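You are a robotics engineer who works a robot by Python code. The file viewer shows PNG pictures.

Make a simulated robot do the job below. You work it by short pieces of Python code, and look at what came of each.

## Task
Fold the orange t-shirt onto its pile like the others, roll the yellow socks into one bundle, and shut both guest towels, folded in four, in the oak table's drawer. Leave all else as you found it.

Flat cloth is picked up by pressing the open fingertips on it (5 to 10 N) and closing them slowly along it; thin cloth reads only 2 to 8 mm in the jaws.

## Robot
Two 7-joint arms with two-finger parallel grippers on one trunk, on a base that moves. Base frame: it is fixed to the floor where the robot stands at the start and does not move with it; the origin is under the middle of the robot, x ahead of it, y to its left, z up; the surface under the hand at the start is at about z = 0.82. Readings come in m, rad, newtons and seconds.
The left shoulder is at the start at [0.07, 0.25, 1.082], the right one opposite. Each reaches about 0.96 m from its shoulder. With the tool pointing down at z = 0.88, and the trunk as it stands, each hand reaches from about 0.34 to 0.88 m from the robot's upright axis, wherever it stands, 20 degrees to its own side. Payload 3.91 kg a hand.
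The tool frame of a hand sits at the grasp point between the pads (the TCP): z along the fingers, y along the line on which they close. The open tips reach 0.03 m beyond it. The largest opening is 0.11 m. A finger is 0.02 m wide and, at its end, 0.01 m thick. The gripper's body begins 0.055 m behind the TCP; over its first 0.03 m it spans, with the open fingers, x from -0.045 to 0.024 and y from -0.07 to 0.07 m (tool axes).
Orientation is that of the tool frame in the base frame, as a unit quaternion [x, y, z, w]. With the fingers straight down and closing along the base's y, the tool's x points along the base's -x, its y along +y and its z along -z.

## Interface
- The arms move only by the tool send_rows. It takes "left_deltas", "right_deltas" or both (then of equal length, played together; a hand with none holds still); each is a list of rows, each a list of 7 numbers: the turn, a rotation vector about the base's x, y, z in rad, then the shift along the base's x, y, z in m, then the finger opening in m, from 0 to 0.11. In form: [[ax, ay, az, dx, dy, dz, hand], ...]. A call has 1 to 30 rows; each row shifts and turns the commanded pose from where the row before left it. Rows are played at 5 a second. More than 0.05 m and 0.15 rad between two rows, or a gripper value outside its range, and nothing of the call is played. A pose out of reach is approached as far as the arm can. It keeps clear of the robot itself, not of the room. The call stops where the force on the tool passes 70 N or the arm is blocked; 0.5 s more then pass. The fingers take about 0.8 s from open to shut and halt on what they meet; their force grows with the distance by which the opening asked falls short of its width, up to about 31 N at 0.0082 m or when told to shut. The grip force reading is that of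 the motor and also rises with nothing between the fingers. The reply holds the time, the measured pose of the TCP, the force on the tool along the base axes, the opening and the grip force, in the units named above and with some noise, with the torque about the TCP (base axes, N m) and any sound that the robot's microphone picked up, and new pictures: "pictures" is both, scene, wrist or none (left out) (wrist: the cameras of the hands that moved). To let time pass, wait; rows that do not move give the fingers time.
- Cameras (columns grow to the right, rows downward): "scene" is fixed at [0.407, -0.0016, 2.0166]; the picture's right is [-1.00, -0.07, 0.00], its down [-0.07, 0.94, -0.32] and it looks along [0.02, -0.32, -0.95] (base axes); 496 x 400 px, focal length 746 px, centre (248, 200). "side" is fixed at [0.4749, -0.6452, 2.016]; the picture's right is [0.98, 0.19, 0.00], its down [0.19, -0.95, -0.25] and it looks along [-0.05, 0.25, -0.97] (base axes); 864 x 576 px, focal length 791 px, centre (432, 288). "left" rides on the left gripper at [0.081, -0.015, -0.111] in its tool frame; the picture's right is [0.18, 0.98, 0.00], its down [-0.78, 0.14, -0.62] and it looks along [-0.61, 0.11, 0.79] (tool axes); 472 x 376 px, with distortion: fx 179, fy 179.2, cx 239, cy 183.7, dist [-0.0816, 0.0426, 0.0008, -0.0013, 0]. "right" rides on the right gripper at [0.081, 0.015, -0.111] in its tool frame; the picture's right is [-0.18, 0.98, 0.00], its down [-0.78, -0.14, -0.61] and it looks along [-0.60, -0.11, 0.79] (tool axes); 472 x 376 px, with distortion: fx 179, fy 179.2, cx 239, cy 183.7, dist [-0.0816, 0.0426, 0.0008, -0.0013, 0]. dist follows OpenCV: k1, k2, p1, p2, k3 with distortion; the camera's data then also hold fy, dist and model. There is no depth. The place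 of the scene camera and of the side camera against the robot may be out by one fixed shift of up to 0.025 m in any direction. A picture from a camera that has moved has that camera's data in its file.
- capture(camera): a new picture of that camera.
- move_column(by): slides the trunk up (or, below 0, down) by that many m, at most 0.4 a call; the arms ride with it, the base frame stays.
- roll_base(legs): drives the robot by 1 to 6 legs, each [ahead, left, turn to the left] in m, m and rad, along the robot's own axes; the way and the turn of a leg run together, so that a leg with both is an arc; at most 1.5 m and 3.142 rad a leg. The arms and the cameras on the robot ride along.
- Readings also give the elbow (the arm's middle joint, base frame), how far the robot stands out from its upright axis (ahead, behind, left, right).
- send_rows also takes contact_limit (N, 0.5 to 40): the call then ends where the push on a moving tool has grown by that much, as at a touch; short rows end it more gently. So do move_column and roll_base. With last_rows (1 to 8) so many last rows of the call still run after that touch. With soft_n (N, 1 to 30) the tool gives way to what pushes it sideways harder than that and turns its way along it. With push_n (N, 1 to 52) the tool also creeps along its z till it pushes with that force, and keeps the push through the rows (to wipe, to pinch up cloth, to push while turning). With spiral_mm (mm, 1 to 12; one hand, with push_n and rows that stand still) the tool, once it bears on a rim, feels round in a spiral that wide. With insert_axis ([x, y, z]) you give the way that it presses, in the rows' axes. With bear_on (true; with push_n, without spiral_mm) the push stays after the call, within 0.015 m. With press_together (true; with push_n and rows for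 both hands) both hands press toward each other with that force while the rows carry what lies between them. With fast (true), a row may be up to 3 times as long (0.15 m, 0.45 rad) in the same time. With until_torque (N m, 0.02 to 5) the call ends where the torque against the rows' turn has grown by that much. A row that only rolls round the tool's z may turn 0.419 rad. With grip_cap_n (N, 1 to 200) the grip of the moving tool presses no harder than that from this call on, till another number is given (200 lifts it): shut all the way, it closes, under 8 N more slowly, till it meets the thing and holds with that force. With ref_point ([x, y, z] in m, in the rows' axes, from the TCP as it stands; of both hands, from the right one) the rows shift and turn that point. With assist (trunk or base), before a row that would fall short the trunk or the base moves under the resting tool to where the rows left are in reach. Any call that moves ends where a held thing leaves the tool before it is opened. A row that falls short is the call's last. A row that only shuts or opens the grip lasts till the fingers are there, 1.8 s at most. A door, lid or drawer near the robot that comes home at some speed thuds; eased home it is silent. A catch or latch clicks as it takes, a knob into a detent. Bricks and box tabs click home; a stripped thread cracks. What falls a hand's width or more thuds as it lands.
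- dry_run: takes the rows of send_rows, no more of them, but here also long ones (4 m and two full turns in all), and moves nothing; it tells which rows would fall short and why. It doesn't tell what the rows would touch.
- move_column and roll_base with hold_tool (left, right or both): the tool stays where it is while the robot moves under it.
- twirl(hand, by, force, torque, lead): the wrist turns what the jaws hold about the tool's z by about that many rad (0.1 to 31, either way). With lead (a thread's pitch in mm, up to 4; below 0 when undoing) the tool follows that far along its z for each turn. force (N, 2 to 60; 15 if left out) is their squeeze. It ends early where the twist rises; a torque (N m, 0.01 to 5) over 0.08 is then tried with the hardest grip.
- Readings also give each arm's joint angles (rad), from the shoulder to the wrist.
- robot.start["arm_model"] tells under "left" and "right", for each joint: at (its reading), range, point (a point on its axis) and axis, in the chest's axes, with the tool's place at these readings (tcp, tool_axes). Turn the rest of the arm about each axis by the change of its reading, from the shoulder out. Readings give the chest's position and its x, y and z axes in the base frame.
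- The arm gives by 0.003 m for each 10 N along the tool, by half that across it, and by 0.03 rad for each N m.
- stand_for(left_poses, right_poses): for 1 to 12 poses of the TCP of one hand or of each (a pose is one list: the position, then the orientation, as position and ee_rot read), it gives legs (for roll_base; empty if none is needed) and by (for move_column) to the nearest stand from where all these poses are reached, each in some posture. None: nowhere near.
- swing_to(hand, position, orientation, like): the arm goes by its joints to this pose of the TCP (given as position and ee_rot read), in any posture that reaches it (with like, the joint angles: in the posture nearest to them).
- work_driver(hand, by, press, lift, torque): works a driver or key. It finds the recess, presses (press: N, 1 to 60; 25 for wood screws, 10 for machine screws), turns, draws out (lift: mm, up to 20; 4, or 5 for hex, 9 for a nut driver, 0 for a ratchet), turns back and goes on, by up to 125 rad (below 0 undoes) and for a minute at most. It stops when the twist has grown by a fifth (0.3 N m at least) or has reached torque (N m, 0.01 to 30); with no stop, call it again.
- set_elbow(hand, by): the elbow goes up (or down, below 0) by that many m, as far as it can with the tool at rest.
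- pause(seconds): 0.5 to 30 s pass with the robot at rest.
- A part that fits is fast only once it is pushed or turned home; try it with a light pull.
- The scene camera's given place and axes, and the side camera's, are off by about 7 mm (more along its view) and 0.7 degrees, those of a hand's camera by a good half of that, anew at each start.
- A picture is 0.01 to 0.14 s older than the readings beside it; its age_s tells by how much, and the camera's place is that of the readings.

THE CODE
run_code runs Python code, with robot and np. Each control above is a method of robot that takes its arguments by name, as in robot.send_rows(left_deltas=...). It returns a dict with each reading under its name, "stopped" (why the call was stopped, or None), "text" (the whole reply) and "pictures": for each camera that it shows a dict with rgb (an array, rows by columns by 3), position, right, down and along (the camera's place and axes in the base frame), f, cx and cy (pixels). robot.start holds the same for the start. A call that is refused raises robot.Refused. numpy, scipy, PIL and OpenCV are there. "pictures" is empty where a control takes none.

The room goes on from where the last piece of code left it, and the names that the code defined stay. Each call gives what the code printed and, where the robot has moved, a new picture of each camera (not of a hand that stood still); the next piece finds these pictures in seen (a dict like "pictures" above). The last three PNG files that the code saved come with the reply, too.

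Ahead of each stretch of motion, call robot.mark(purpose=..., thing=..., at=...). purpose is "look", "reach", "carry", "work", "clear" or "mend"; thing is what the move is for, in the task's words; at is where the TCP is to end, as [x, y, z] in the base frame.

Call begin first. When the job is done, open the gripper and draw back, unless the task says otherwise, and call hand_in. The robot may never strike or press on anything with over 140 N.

Request:
begin()

```text
The code runs in /workdir/runs/start0.
time_s: 0.0
left_position: [0.5795, -0.0286, 0.9718]
left_ee_rot: [-0.004, 1.0, -0.001, 0.001]
left_contact_force: [0.0, 0.0, 0.0]
left_moment: [0.0, 0.0, 0.0]
left_width: 0.1098
left_grasp_force: 0.0
left_joint angles: [1.67, 0.236, -1.491, 1.538, -1.48, 1.672, -1.824]
left_elbow: [0.461, 0.324, 1.1231]
right_position: [0.411, -0.5599, 0.9777]
right_ee_rot: [-0.001, 1.0, 0.002, 0.004]
right_contact_force: [0.0, 0.0, 0.0]
right_moment: [0.0, 0.0, 0.0]
right_width: 0.1098
right_grasp_force: 0.0
right_joint angles: [0.276, 1.984, -0.358, 1.955, 1.922, -1.363, 0.216]
right_elbow: [0.0461, -0.619, 1.236]
trunk travel left (down, up): [-0.517, 0.423]
robot x, y, heading: [0.0018, 0.0023, -0.001]
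stands out: [0.62, 0.29, 0.39, 0.7]
chest position: [0.0032, -0.002, 1.0816]
chest axes: [[1.0, 0.0, -0.0032], [0.0, 1.0, 0.0019], [0.0032, -0.0019, 1.0]]
at 0 s; pictures: scene, right, left, side
```

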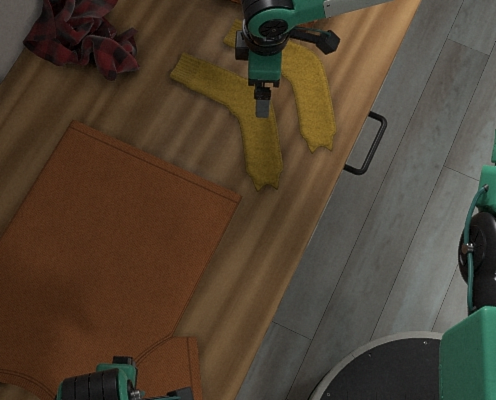

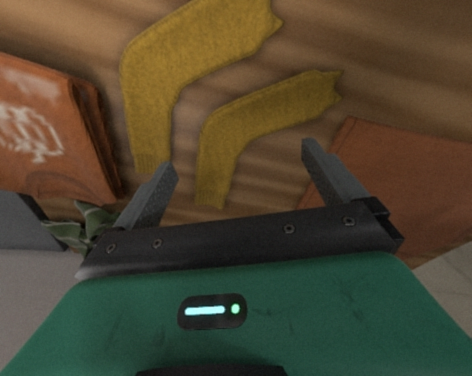

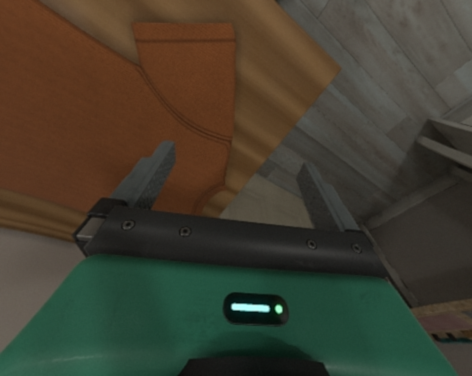

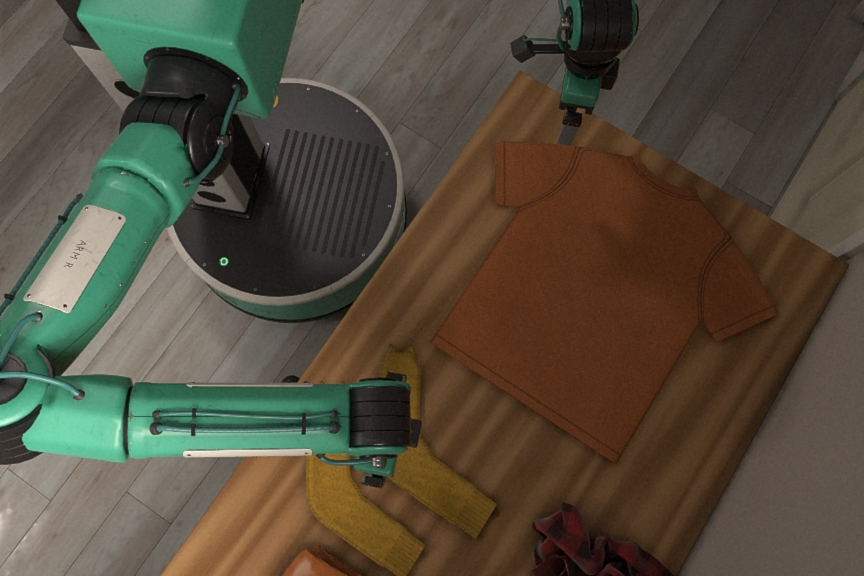

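```python
import numpy as np, cv2, json
from PIL import Image
s=robot.start
print(s.keys())
for k,v in s['pictures'].items():
    print(k,{a:(b if a!='rgb' else b.shape) for a,b in v.items()})
print(s['arm_model'])
print(s['text'])
print([m for m in dir(robot) if not m.startswith('_')])
for k,v in s['pictures'].items():
    Image.fromarray(v['rgb']).save(f'start_{k}.png')
```

```text
dict_keys(['stopped', 'text', 'time_s', 'left_position', 'left_ee_rot', 'left_contact_force', 'left_moment', 'left_width', 'left_grasp_force', 'left_joint angles', 'left_elbow', 'right_position', 'right_ee_rot', 'right_contact_force', 'right_moment', 'right_width', 'right_grasp_force', 'right_joint angles', 'right_elbow', 'trunk travel left (down, up)', 'robot x, y, heading', 'stands out', 'chest position', 'chest axes', 'pictures', 'arm_model'])
scene {'position': array([ 4.0700e-01, -1.6000e-03,  2.0166e+00]), 'right': array([-0.9976, -0.069 ,  0.    ]), 'down': array([-0.0653,  0.9449, -0.3209]), 'along': array([ 0.0221, -0.3201, -0.9471]), 'f': 746.4, 'cx': 248.0, 'cy': 200.0, 'age_s': 0.03, 'rgb': (400, 496, 3)}
right {'position': array([ 0.3298, -0.5462,  1.0871]), 'right': array([0.175 , 0.9845, 0.0049]), 'down': array([ 0.772 , -0.1403,  0.6198]), 'along': array([ 0.611 , -0.1047, -0.7847]), 'f': 179.0, 'cx': 239.0, 'cy': 183.7, 'fy': 179.2, 'dist': array([-0.0816,  0.0426,  0.0008, -0.0013,  0.    ]), 'model': 'radial', 'age_s': 0.048, 'rgb': (376, 472, 3)}
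left {'position': array([ 0.4994, -0.0432,  1.0827]), 'right': array([-0.187 ,  0.9824, -0.0011]), 'down': array([0.7742, 0.1481, 0.6153]), 'along': array([ 0.6047,  0.1142, -0.7883]), 'f': 179.0, 'cx': 239.0, 'cy': 183.7, 'fy': 179.2, 'dist': array([-0.0816,  0.0426,  0.0008, -0.0013,  0.    ]), 'model': 'radial', 'age_s': 0.05, 'rgb': (376, 472, 3)}
side {'position': array([ 0.4749, -0.6452,  2.016 ]), 'right': array([0.981 , 0.1941, 0.    ]), 'down': array([ 0.1879, -0.9495, -0.2511]), 'along': array([-0.0487,  0.2463, -0.968 ]), 'f': 791.3, 'cx': 432.0, 'cy': 288.0, 'age_s': 0.055, 'rgb': (576, 864, 3)}
{'left': {'at': [1.67098, 0.23597, -1.49086, 1.53746, -1.48004, 1.6722, -1.82369], 'range': [[-1.15192, 2.96706], [-0.40143, 2.56563], [-2.56563, 2.56563], [0.03491, 2.51327], [-2.86234, 2.86234], [-2.00713, 2.00713], [-3.00197, 3.00197]], 'point': [[0.0665, 0.1764, 0.0002], [0.0665, 0.252, 0.0001], [0.1826, 0.2801, 0.0121], [0.4578, 0.3262, 0.0422], [0.5073, 0.2178, 0.057], [0.5716, -0.0239, 0.0843], [0.572, -0.0242, 0.0293]], 'axis': [[0.0, -1.0, 0.0019], [-0.1033, 0.0019, 0.9946], [-0.9671, -0.2339, -0.1], [0.1215, -0.0795, -0.9894], [-0.2556, 0.9607, -0.1085], [0.9662, 0.2578, 0.0063], [-0.008, 0.0055, 1.0]], 'slides': [False, False, False, False, False, False, False], 'tcp': [0.5731, -0.025, -0.1057], 'tool_axes': [[-0.9999, -0.0079, -0.0079], [-0.0078, 1.0, -0.0056], [0.008, -0.0055, -1.0]]}, 'right': {'at': [0.27559, 1.98426, -0.35779, 1.95512, 1.92178, -1.36363, 0.21694], 'range': [[-1.15192, 2.96706], [-0.40143, 2.56563], [-2.56563, 2.56563], [0.03491, 2.51327], [-2.86234, 2.86234], [-2.00713, 2.00713], [-3.00197, 3.00197]], 'point': [[0.0665, -0.1724, 0.0009], [0.0665, -0.248, 0.001], [0.0532, -0.3578, 0.0476], [0.042, -0.6168, 0.1552], [0.1608, -0.6097, 0.1393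], [0.4019, -0.5562, 0.091], [0.4027, -0.5562, 0.036]], 'axis': [[0.0, -1.0, 0.0019], [-0.9614, -0.0005, -0.2752], [-0.1106, -0.915, 0.388], [0.1006, 0.3781, 0.9203], [0.9581, 0.2125, -0.1921], [0.2172, -0.9761, 0.0036], [0.0143, -0.0005, -0.9999]], 'slides': [False, False, False, False, False, False, False], 'tcp': [0.4046, -0.5563, -0.099], 'tool_axes': [[-0.9999, -0.002, -0.0143], [-0.002, 1.0, -0.0005], [0.0143, -0.0005, -0.9999]]}}
time_s: 0.0
left_position: [0.5795, -0.0286, 0.9718]
left_ee_rot: [-0.004, 1.0, -0.001, 0.001]
left_contact_force: [0.0, 0.0, 0.0]
left_moment: [0.0, 0.0, 0.0]
left_width: 0.1098
left_grasp_force: 0.0
left_joint angles: [1.67, 0.236, -1.491, 1.538, -1.48, 1.672, -1.824]
left_elbow: [0.461, 0.324, 1.1231]
right_position: [0.411, -0.5599, 0.9777]
right_ee_rot: [-0.001, 1.0, 0.002, 0.004]
right_contact_force: [0.0, 0.0, 0.0]
right_moment: [0.0, 0.0, 0.0]
right_width: 0.1098
right_grasp_force: 0.0
right_joint angles: [0.276, 1.984, -0.358, 1.955, 1.922, -1.363, 0.216]
right_elbow: [0.0461, -0.619, 1.236]
trunk travel left (down, up): [-0.517, 0.423]
robot x, y, heading: [0.0018, 0.0023, -0.001]
stands out: [0.62, 0.29, 0.39, 0.7]
chest position: [0.0032, -0.002, 1.0816]
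chest axes: [[1.0, 0.0, -0.0032], [0.0, 1.0, 0.0019], [0.0032, -0.0019, 1.0]]
['Refused', 'start']
at 0 s; pictures: start_right.png, start_left.png, start_side.png
```

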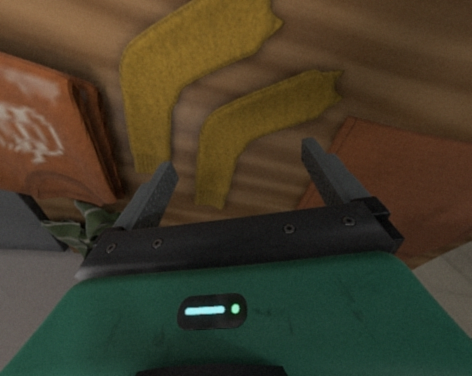

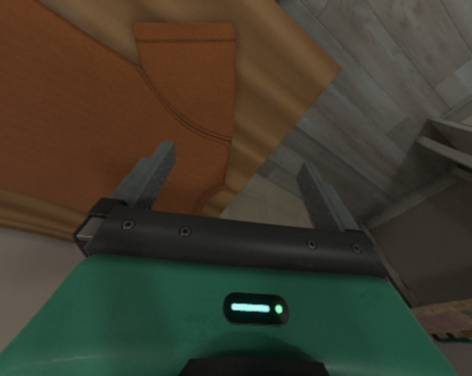

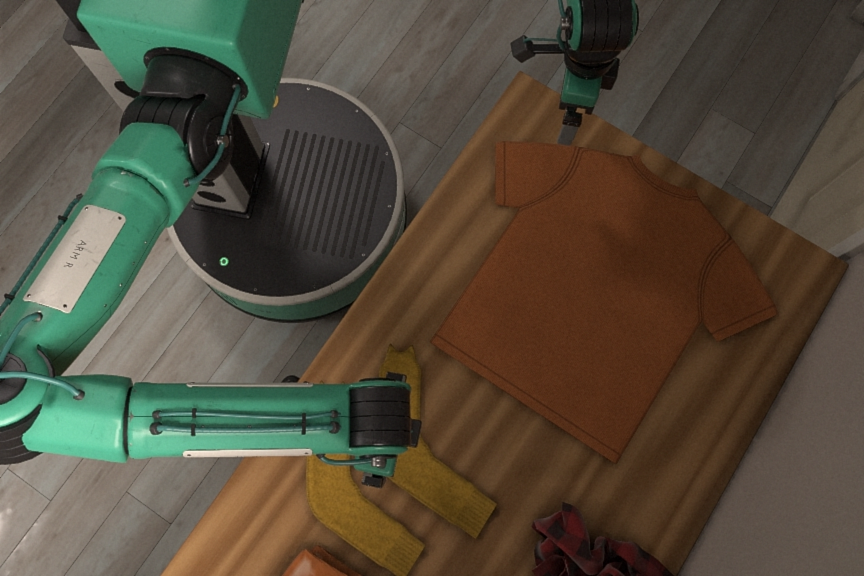

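```python
from scipy.spatial.transform import Rotation as R
def proj(c,P):
    P=np.atleast_2d(np.asarray(P,float)); d=P-c['position']
    x=d@c['right']; y=d@c['down']; z=d@c['along']
    z=np.where(z>1e-4,z,np.nan)
    x=x/z;y=y/z
    if 'dist' in c:
        k1,k2,p1,p2,k3=c['dist']; r2=x*x+y*y
        f=1+k1*r2+k2*r2**2+k3*r2**3
        x,y=x*f+2*p1*x*y+p2*(r2+2*x*x), y*f+p1*(r2+2*y*y)+2*p2*x*y
        x=np.where(r2<4,x,np.nan)
    return np.stack([c['cx']+c['f']*x,c['cy']+c.get('fy',c['f'])*y],1)
def ray(c,u,v):
    if 'dist' in c:
        K=np.array([[c['f'],0,c['cx']],[0,c['fy'],c['cy']],[0,0,1]])
        x,y=cv2.undistortPointsIter(np.array([[[u,v]]],float),K,np.array(c['dist']),None,None,(3,100,1e-9))[0,0]
    else:
        x=(u-c['cx'])/c['f'];y=(v-c['cy'])/c['f']
    d=c['along']+x*c['right']+y*c['down']
    return d/np.linalg.norm(d)
def bp(c,u,v,z=0.82):
    d=ray(c,u,v); t=(z-c['position'][2])/d[2]
    return c['position']+t*d
def tri(obs):
    A=np.zeros((3,3));b=np.zeros(3)
    for c,u,v in obs:
        d=ray(c,u,v);M=np.eye(3)-np.outer(d,d);A+=M;b+=M@c['position']
    p=np.linalg.solve(A,b)
    return p,[np.round(proj(c,p)[0]-[u,v],1) for c,u,v in obs]
def ortho(c,x0,x1,y0,y1,z=0.82,res=0.0015,grid=0.1,gain=1.4):
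    # picture: up = +x, left = +y
    xs=np.arange(x1,x0,-res);ys=np.arange(y1,y0,-res)
    X,Y=np.meshgrid(xs,ys,indexing='ij')
    uv=proj(c,np.stack([X.ravel(),Y.ravel(),np.full(X.size,z)],1))
    uv=np.nan_to_num(uv,nan=-10).astype(np.float32)
    im=cv2.remap(c['rgb'],uv[:,0].reshape(X.shape),uv[:,1].reshape(X.shape),cv2.INTER_CUBIC)
    im=np.clip(im*gain,0,255).astype(np.uint8)
    if grid:
        for x in np.arange(np.ceil(x0/grid)*grid,x1,grid):
            r=int((x1-x)/res);cv2.line(im,(0,r),(im.shape[1],r),(0,200,255),1);cv2.putText(im,f'{x:.2f}',(2,r-2),0,0.4,(255,255,255),1)
        for y in np.arange(np.ceil(y0/grid)*grid,y1,grid):
            r=int((y1-y)/res);cv2.line(im,(r,0),(r,im.shape[0]),(0,200,255),1);cv2.putText(im,f'{y:.2f}',(r+2,12),0,0.4,(255,255,255),1)
    return im
def save(n,im): Image.fromarray(im).save(n)
def crop(c,u0,v0,u1,v1,k=3,gain=1.4):
    im=c['rgb'][v0:v1,u0:u1]
    im=cv2.resize(im,None,fx=k,fy=k,interpolation=cv2.INTER_CUBIC)
    return np.clip(im*gain,0,255).astype(np.uint8)
P0=s['pictures']
save('a.png',ortho(P0['side'],-0.1,1.3,-1.1,0.3))
save('b.png',ortho(P0['scene'],-0.1,1.3,-1.1,0.3))
save('c.png',ortho(P0['right'],0.0,1.2,-1.5,-0.1))
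for nm,uv in dict(tc1=(521,71),tc2=(848,261),edge=(163,575),back=(679,575),hemN=(431,342),hemF=(616,462),pitN=(519,208),pitF=(700,320),slN1=(496,141),slN2=(497,205),slF1=(777,314),slF2=(716,342),neckN=(632,156),neckF=(698,196)).items():
    print(nm,np.round(bp(P0['side'],*uv),3))
print(tri([(P0['side'],431,342),(P0['scene'],241,198)]))
print(tri([(P0['side'],616,462),(P0['scene'],74,120)]))
```

```text
tc1 [0.488 0.058 0.82 ]
tc2 [ 1.049 -0.171  0.82 ]
edge [ 0.12 -0.83  0.82]
back [ 0.843 -0.688  0.82 ]
hemN [ 0.43  -0.425  0.82 ]
hemF [ 0.733 -0.549  0.82 ]
pitN [ 0.526 -0.184  0.82 ]
pitF [ 0.831 -0.311  0.82 ]
slN1 [ 0.469 -0.076  0.82 ]
slN2 [ 0.49  -0.186  0.82 ]
slF1 [ 0.947 -0.278  0.82 ]
slF2 [ 0.859 -0.34   0.82 ]
neckN [ 0.692 -0.059  0.82 ]
neckF [ 0.805 -0.108  0.82 ]
(array([ 0.43836753, -0.41904381,  0.7937406 ]), [array([6.1, 0.4]), array([ 5.6, -0.4])])
(array([ 0.74807809, -0.54506789,  0.79342208]), [array([6.4, 0.3]), array([5.4, 0.2])])
at 0 s; pictures: a.png, b.png, c.png
```

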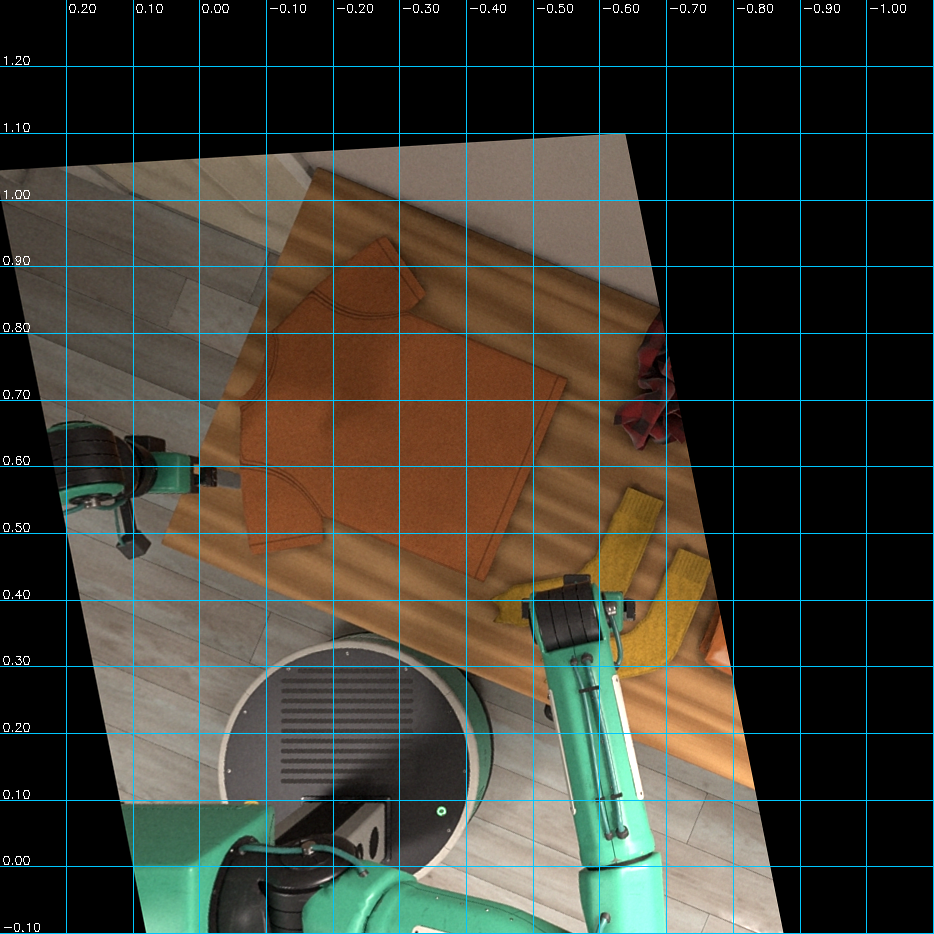

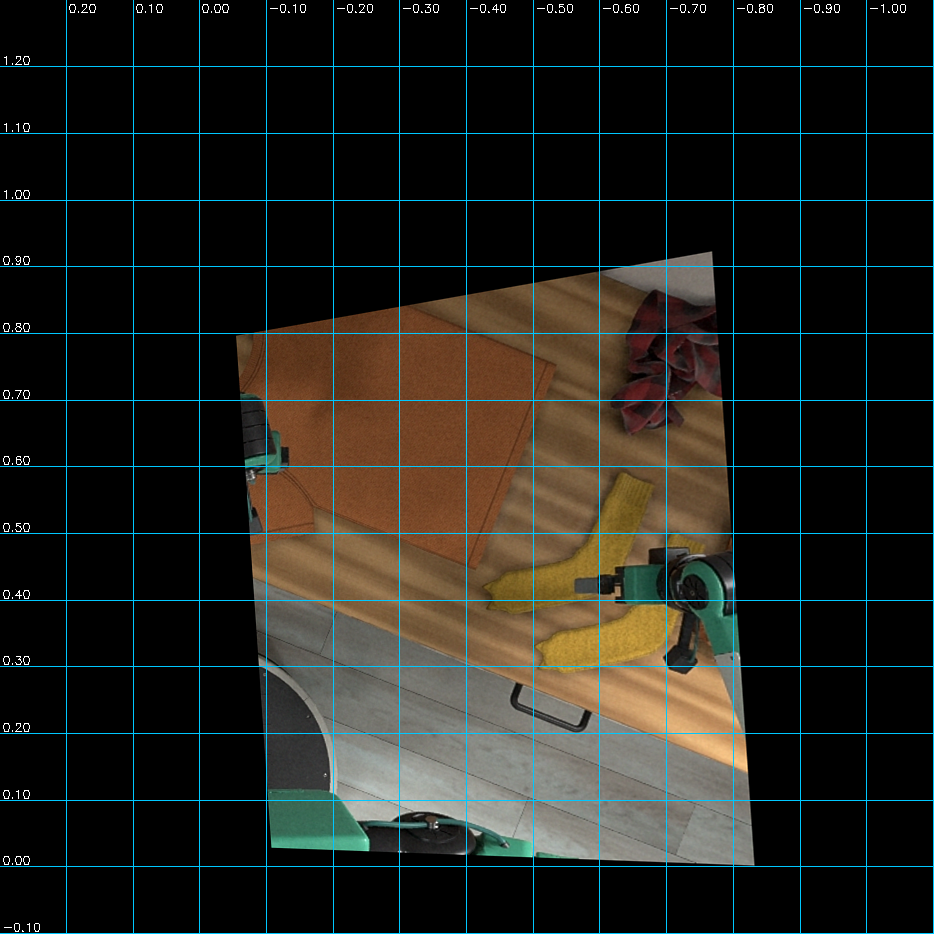

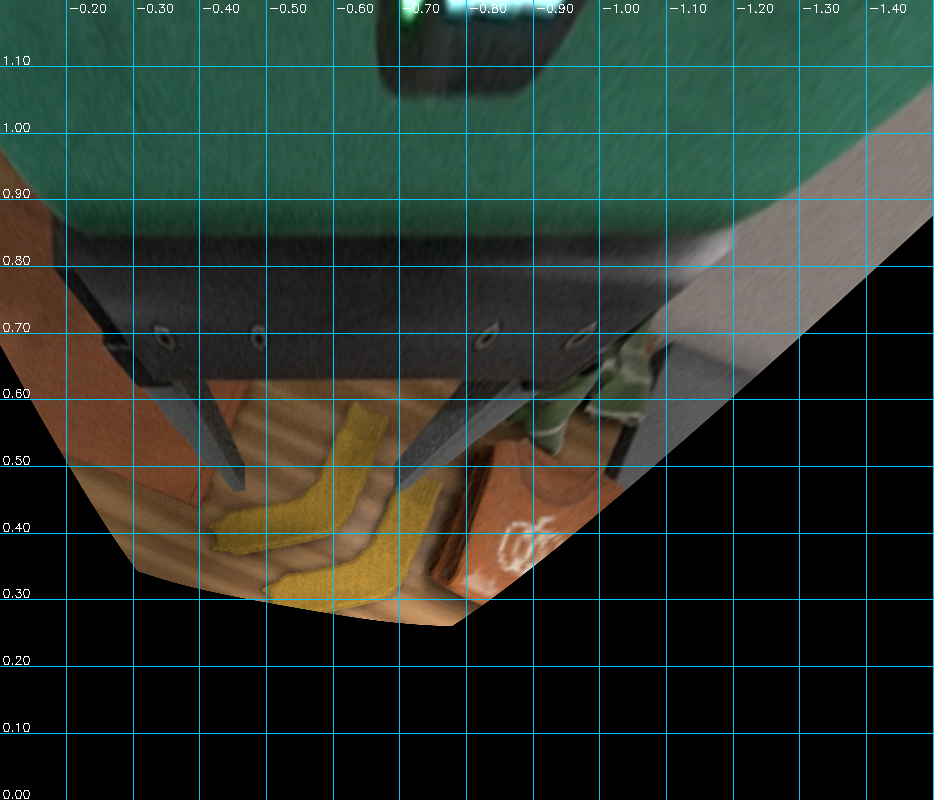

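```python
save('a.png',crop(P0['right'],0,0,240,300,k=4,gain=1.6))
save('b.png',crop(P0['left'],220,0,472,376,k=3,gain=1.8))
save('c.png',crop(P0['side'],400,60,864,576,k=2,gain=1.7))
```

```text
at 0 s; pictures: a.png, b.png, c.png
```

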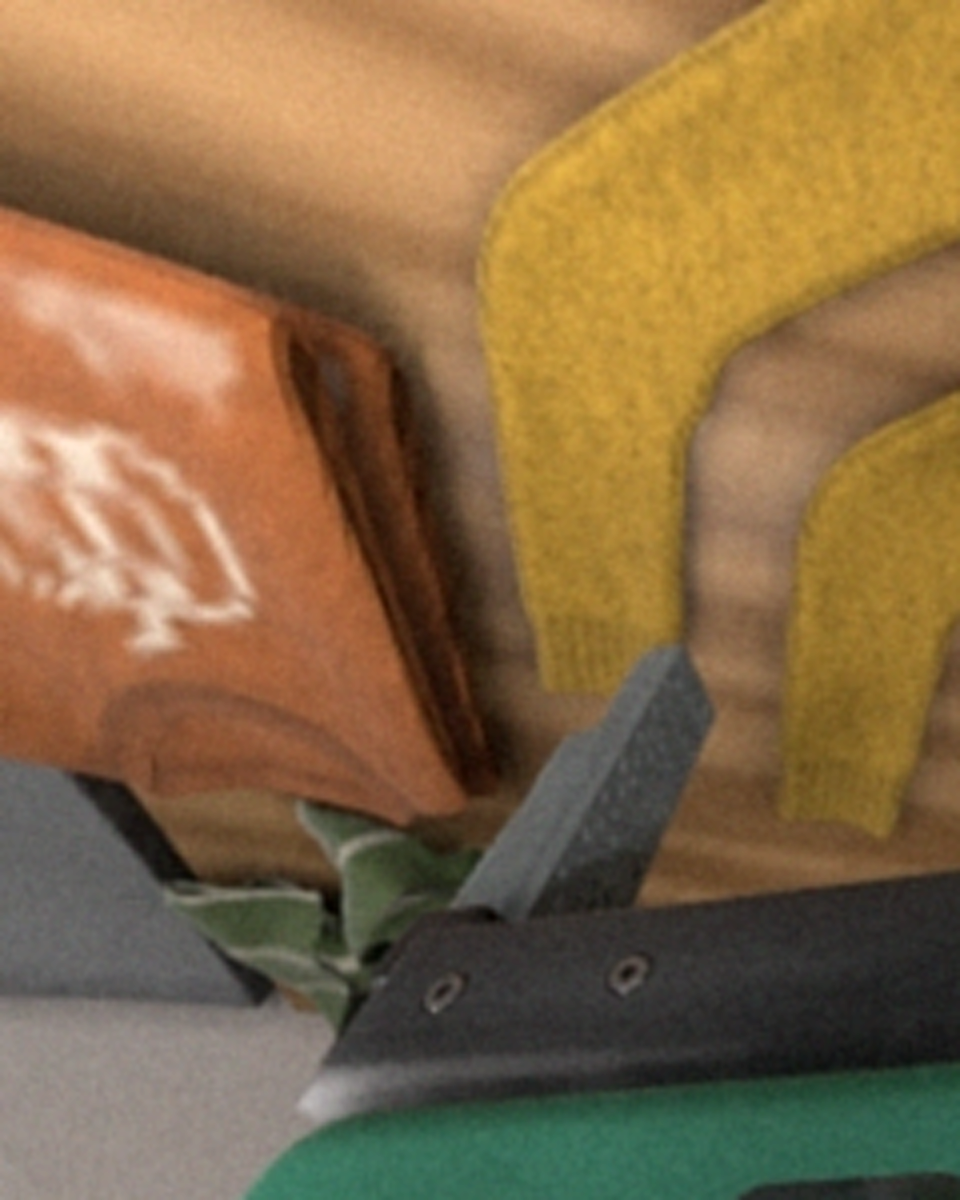

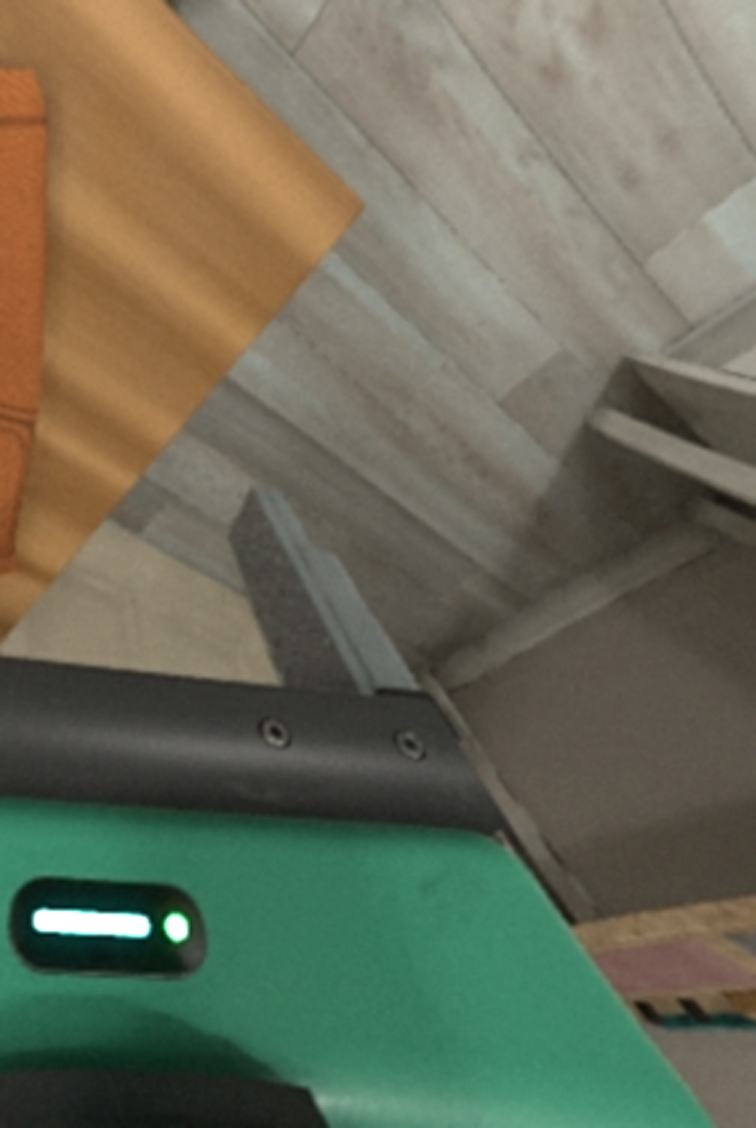

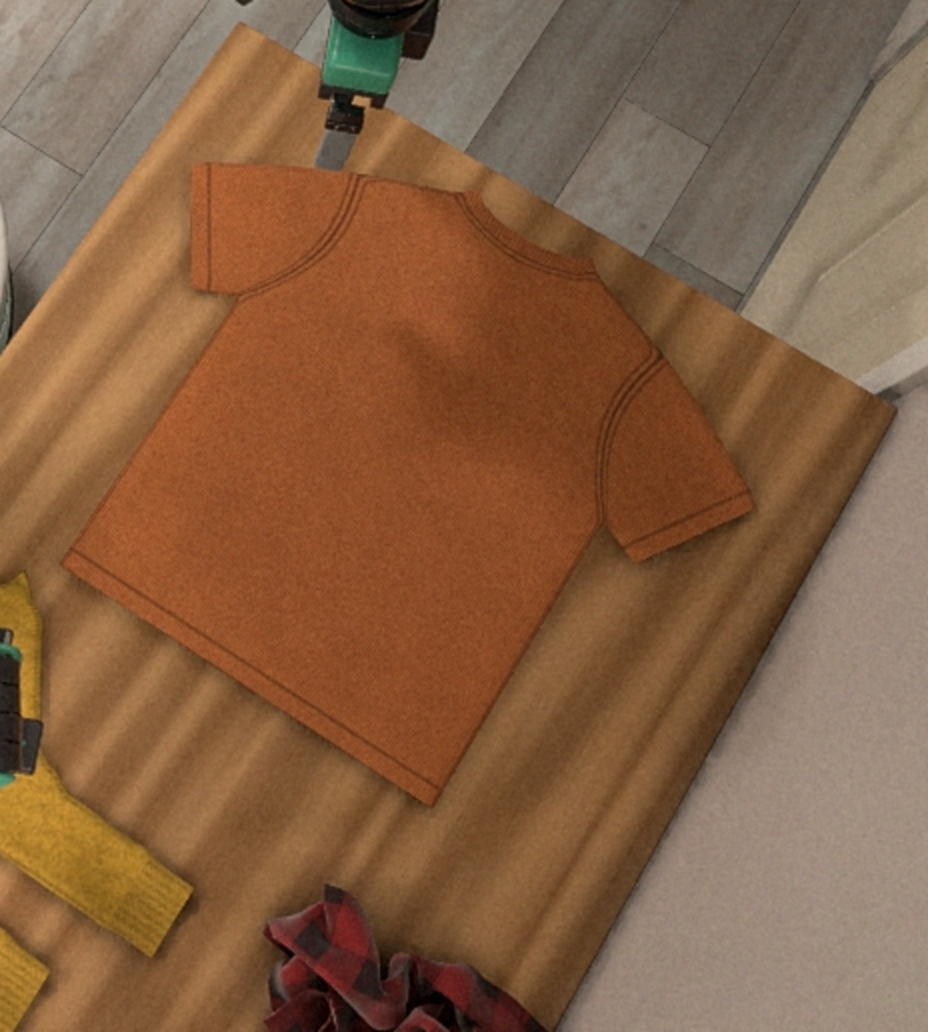

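```python
from scipy.spatial.transform import Slerp
from scipy.interpolate import PchipInterpolator, CubicSpline
ST={k:v for k,v in s.items() if k!='pictures'}
GR={'left':0.11,'right':0.11}
LOG=[]
def upd(r):
    for k,v in r.items():
        if k not in('pictures','text'): ST[k]=v
    LOG.append(r['text'])
    return r
def pos(h): return np.array(ST[h+'_position'],float)
def rot(h): return R.from_quat(ST[h+'_ee_rot'])
DOWN=R.from_quat([0,1,0,0])
def ori(yaw,tilt=0,roll=0):
    # yaw (deg): heading of the tool's -x; tilt: fingers lean forward along that heading; roll: fingers lean to its left
    return R.from_euler('z',yaw,degrees=True)*R.from_euler('y',-tilt,degrees=True)*R.from_euler('x',roll,degrees=True)*DOWN
def rows_from(h,poses,p0=None,r0=None):
    p=pos(h) if p0 is None else p0; r=rot(h) if r0 is None else r0; out=[]
    for q,rr,g in poses:
        out.append([*map(float,(rr*r.inv()).as_rotvec()),*map(float,np.asarray(q)-p),float(np.clip(g,0,0.11))]); p=np.asarray(q,float); r=rr
    return out
def dense(h,wps,p0=None,r0=None,g0=None,m=400):
    P=[pos(h) if p0 is None else p0];Q=[rot(h) if r0 is None else r0];G=[GR[h] if g0 is None else g0]
    for w in wps:
        P.append(np.asarray(w[0],float));Q.append(w[1] if len(w)>1 and w[1] is not None else Q[-1]);G.append(w[2] if len(w)>2 and w[2] is not None else G[-1])
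    return np.array(P),R.concatenate(Q),np.array(G)
def plan(W,step=0.04,astep=0.13,nmin=2,ease=True):
    # W: {hand: waypoints}; same number of waypoints for both hands; one smooth, timed path
    D={h:dense(h,w) for h,w in W.items()}
    seg=np.max([np.maximum(np.linalg.norm(np.diff(P,axis=0),axis=1)/step,(Q[1:]*Q[:-1].inv()).magnitude()/astep) for P,Q,G in D.values()],axis=0)
    t=np.r_[0,np.cumsum(np.maximum(seg,0.05))]
    n=max(nmin,int(np.ceil(t[-1]))+(1 if ease else 0))
    while True:
        w=np.ones(n)
        if ease and n>=3: w[0]=w[-1]=0.5
        tt=np.minimum(np.cumsum(w)/w.sum()*t[-1],t[-1])
        out={};ok=True
        for h,(P,Q,G) in D.items():
            pp=PchipInterpolator(t,P)(tt);qq=Slerp(t,Q)(tt);gg=np.interp(tt,t,G)
            out[h]=rows_from(h,[(pp[i],qq[i],gg[i]) for i in range(n)])
            a=np.array(out[h])
            if np.linalg.norm(a[:,3:6],axis=1).max()>0.0495 or np.linalg.norm(a[:,:3],axis=1).max()>0.148: ok=False
        if ok: return out
        n+=1
def brief(r,hs=('left','right')):
    print('t',r['time_s'],'stopped:',r['stopped'])
    for h in hs:
        print(' ',h,'p',np.round(r[h+'_position'],4),'F',r[h+'_contact_force'],'w',r[h+'_width'],'g',r[h+'_grasp_force'],'q',r[h+'_joint angles'])
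    for l in r['text'].split('\n'):
        if not l.startswith(('left_','right_','time_s','trunk travel','stands out','chest','robot x')): print('  >',l)
def send(rows,show=True,**kw):
    n=len(next(iter(rows.values())))
    for i in range(0,n,30):
        r=upd(robot.send_rows(**{h+'_deltas':v[i:i+30] for h,v in rows.items()},**kw))
        for h,v in rows.items(): GR[h]=v[i:i+30][-1][6]
        if r['stopped']: break
    if show: brief(r,list(rows))
    return r
def dry(rows):
    r=robot.dry_run(**{h+'_deltas':v[:30] for h,v in rows.items()})
    print(len(next(iter(rows.values()))),'rows:',r['text'][:900]); return r
rows=plan({'right':[([0.36,-0.62,1.24],ori(-105,28))]})
dry(rows);
```

```text
16 rows: every row is in reach
at 0 s; pictures: scene, side
```

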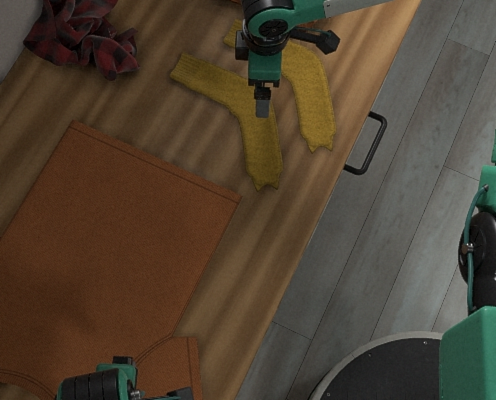

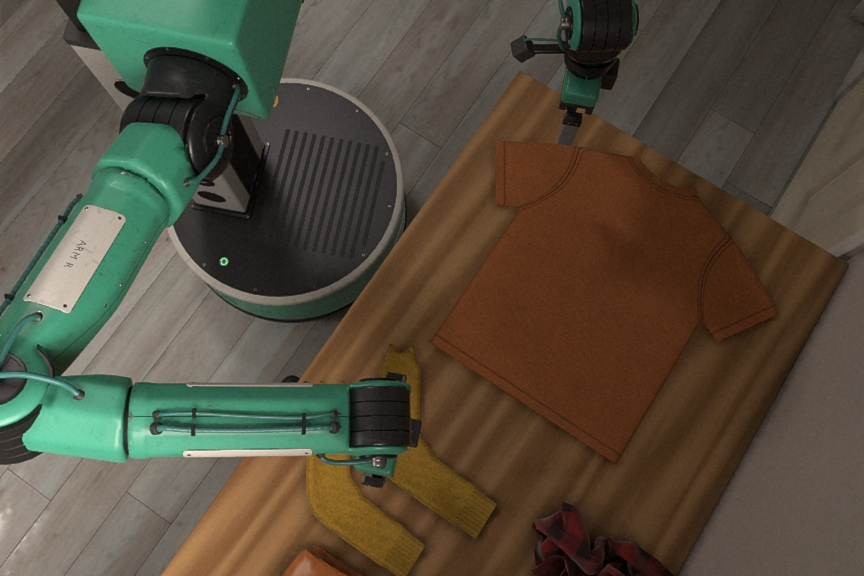

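```python
robot.mark(purpose='look',thing='the t-shirt pile and the guest towels',at=[0.36,-0.62,1.24])
r=send(rows)
L1=robot.capture(camera='right')['pictures']['right']
save('a.png',cv2.resize(np.clip(L1['rgb']*1.3,0,255).astype(np.uint8)[::-1,::-1],None,fx=2.5,fy=2.5,interpolation=cv2.INTER_CUBIC))
```

```text
t 4.5 stopped: None
  right p [ 0.3584 -0.6181  1.2423] F [-0.4, -0.4, -0.2] w 0.1098 g 0.0 q [0.272, 2.419, -0.141, 1.73, 1.929, -1.744, 1.772]
  > right joints allow a turn about the tool's z of: [1.222, -4.712]
at 4 s; pictures: scene, right, side, a.png
```

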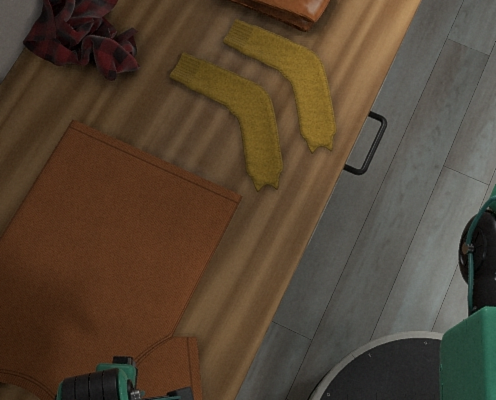

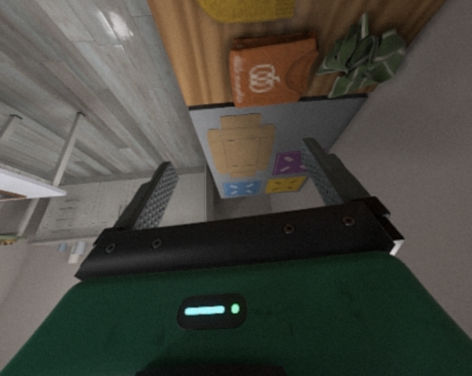

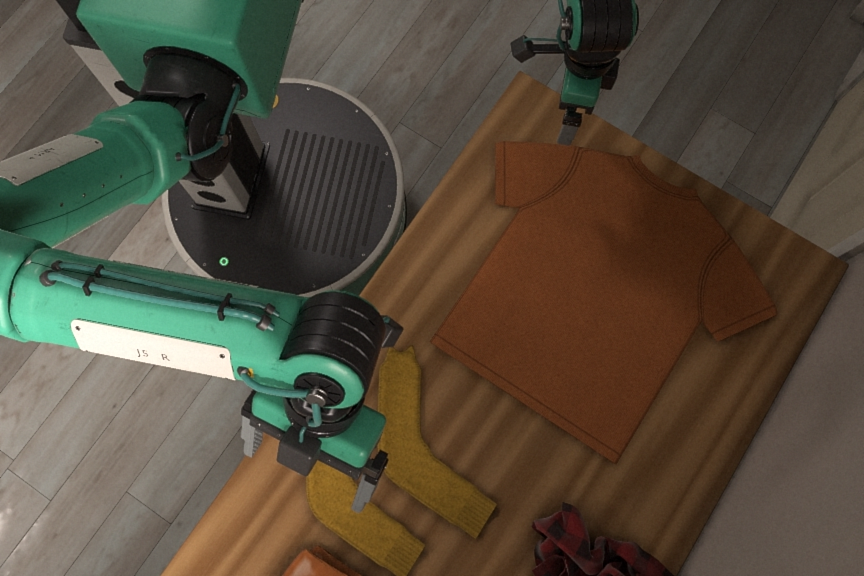

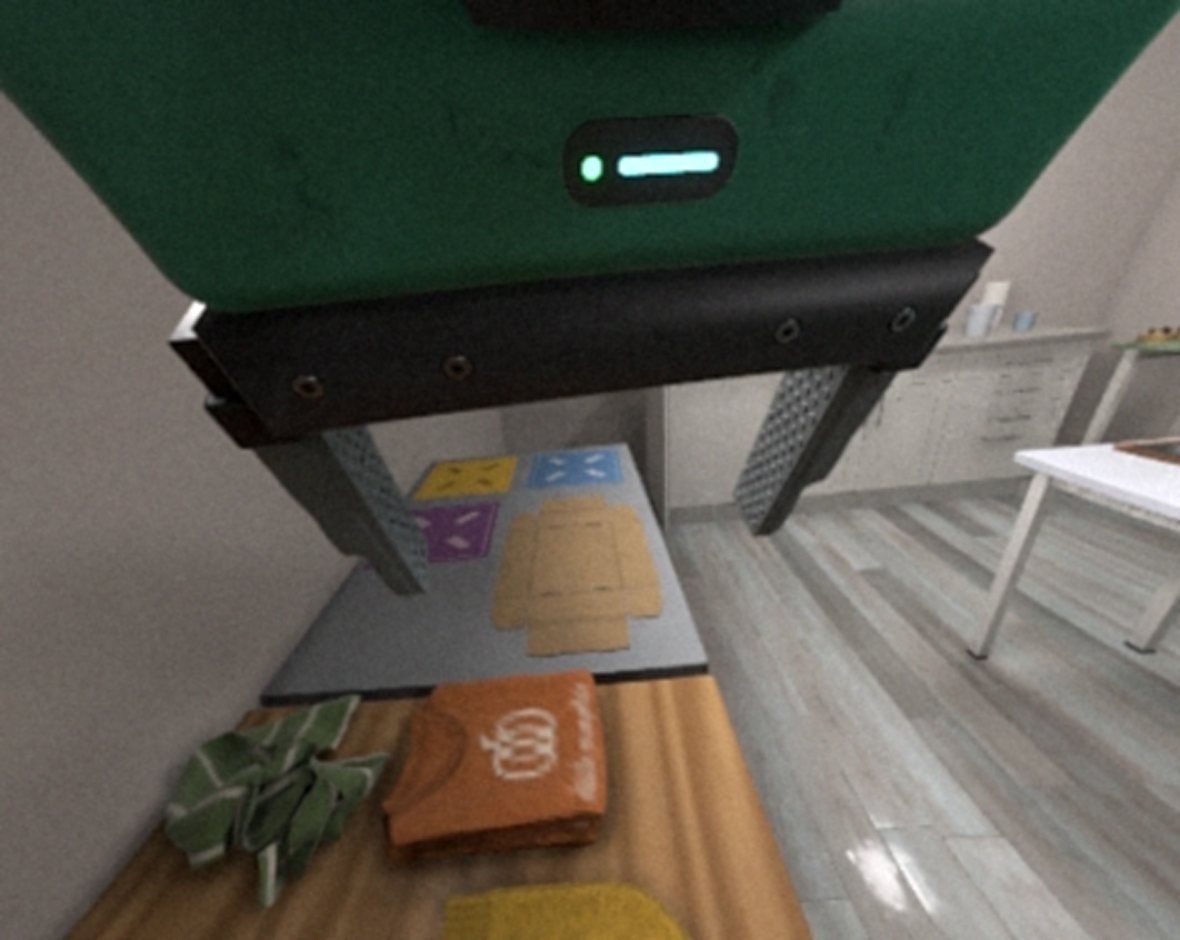

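```python
S1={k:robot.capture(camera=k)['pictures'][k] for k in('scene','side')}
def avg(cam,n=6):
    cs=[robot.capture(camera=cam)['pictures'][cam] for i in range(n)]
    c=dict(cs[-1]); c['rgb']=np.clip(np.mean([x['rgb'].astype(float) for x in cs],0)+0.5,0,255).astype(np.uint8); return c
L1=avg('right',8);S1={k:avg(k) for k in('scene','side')}
save('a.png',crop(L1,180,0,420,130,k=5,gain=1.6)[::-1,::-1])
save('b.png',crop(L1,180,90,340,220,k=7,gain=1.5)[::-1,::-1])
save('c.png',crop(S1['scene'],0,0,200,130,k=6,gain=2.2))
```

```text
at 4 s; pictures: a.png, b.png, c.png
```

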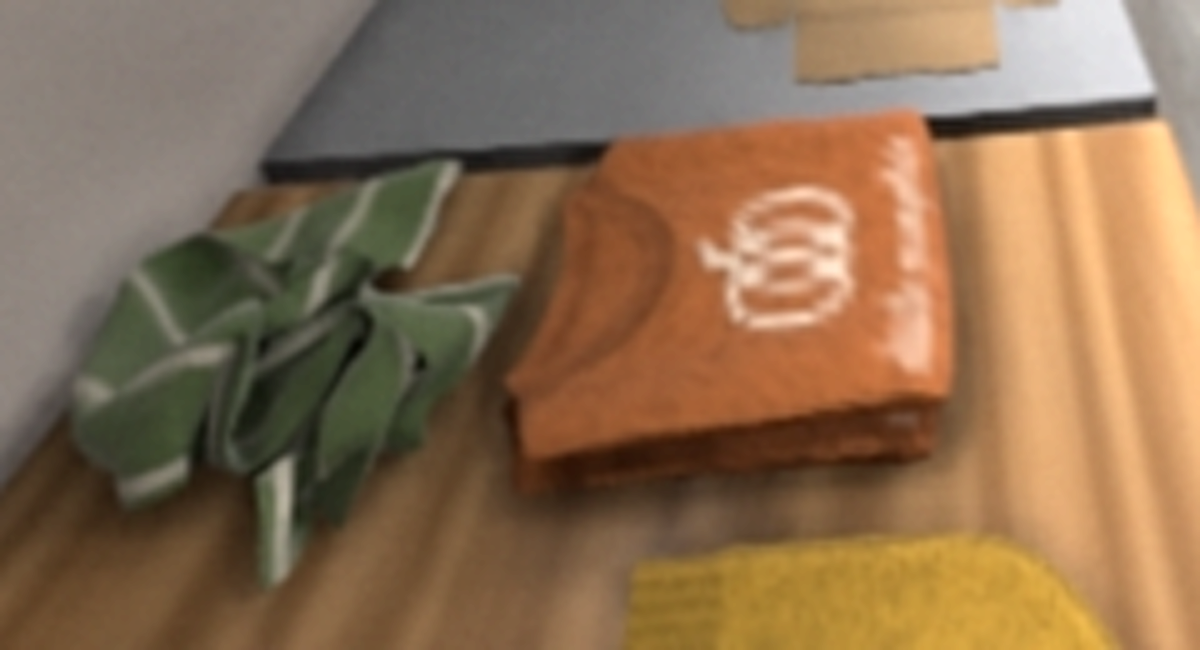

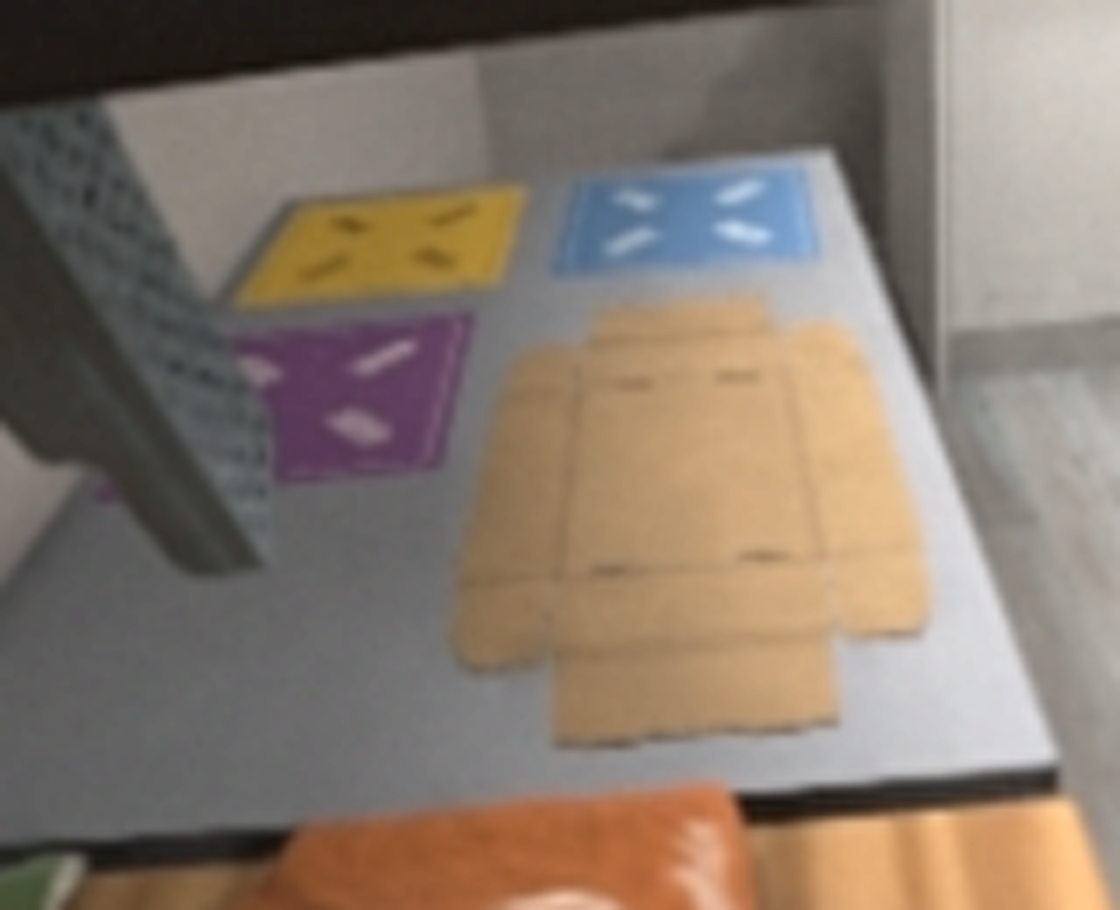

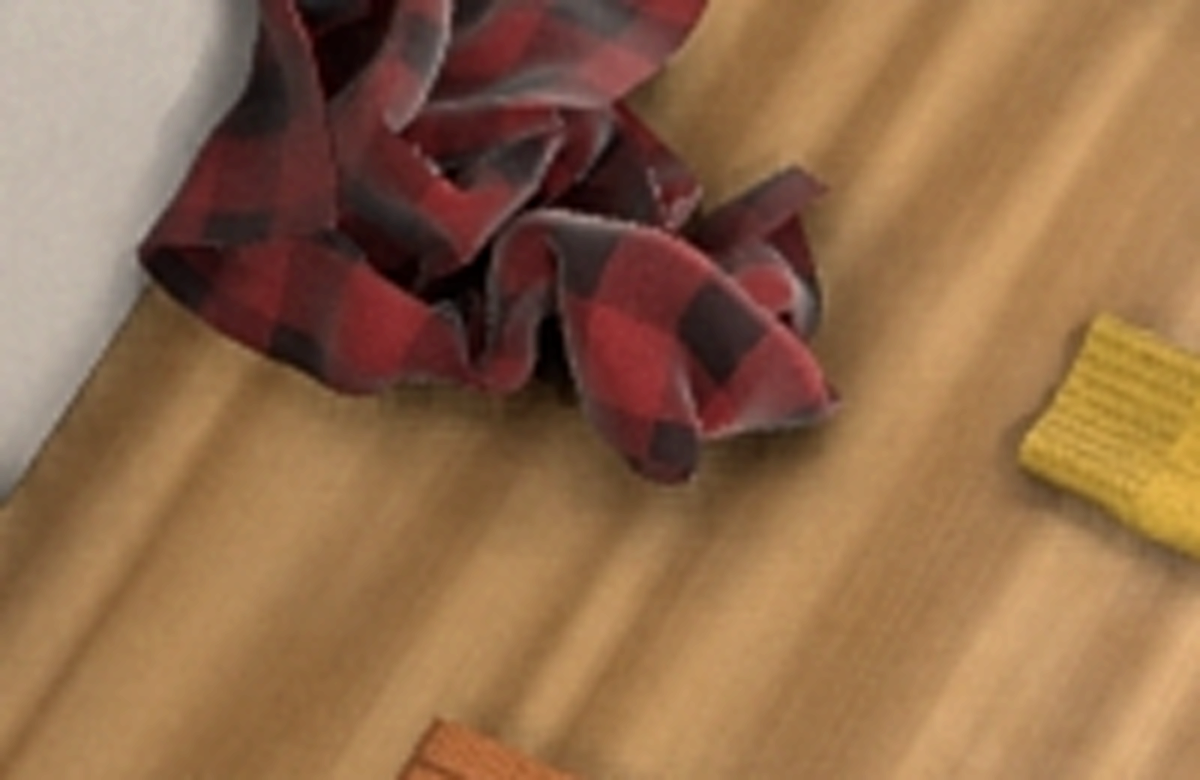

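```python
def tiles(items,half=12,k=8,cols=6,gain=1.7):
    T=[]
    for nm,c,u,v in items:
        M=np.array([[1/k,0,u-half],[0,1/k,v-half]])
        im=cv2.warpAffine(c['rgb'],M,(2*half*k,2*half*k),flags=cv2.INTER_CUBIC|cv2.WARP_INVERSE_MAP)
        im=np.clip(im*gain,0,255).astype(np.uint8)
        cv2.drawMarker(im,(half*k,half*k),(0,255,255),0,14,1)
        cv2.putText(im,f'{nm} {u:.0f},{v:.0f}',(2,12),0,0.42,(255,255,255),1);T.append(im)
    while len(T)%cols:T.append(np.zeros_like(T[0]))
    return np.vstack([np.hstack(T[i:i+cols]) for i in range(0,len(T),cols)])
CAM={'side':S1['side'],'scene':S1['scene'],'r0':P0['right'],'l0':P0['left'],'r1':L1}
OBS=[('hemN','side',431,342),('hemN','scene',241,198),('hemN','r0',348,117),
('hemF','side',616,462),('hemF','scene',73,120),
('slN1','side',496,141),('slN1','l0',234,24),('slN2','side',496,205),('slN2','l0',133,22),('slN2','scene',197,336),
('pitN','side',519,208),('pitN','l0',138,64),('pitN','scene',174,335),
('tc1','side',521,71),('tc1','l0',341,68),
('A1','side',497,503),('A1','scene',169,76),('A1','r0',222,208),('A2','side',476,539),('A2','scene',183,53),('A2','r0',196,204),
('B1','side',425,545),('B1','scene',223,41),('B2','scene',237,19),('B2','r0',136,172),('B2','r1',293,18),
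('At','side',414,345),('At','scene',259,191),('At','r0',342,71),('Bt','scene',313,153),('Bt','r0',283,23),
('neckN','side',632,156),('neckN','l0',225,187)]
save('a.png',tiles([(n+'/'+c,CAM[c],u,v) for n,c,u,v in OBS]))
```

```text
at 4 s; pictures: a.png
```

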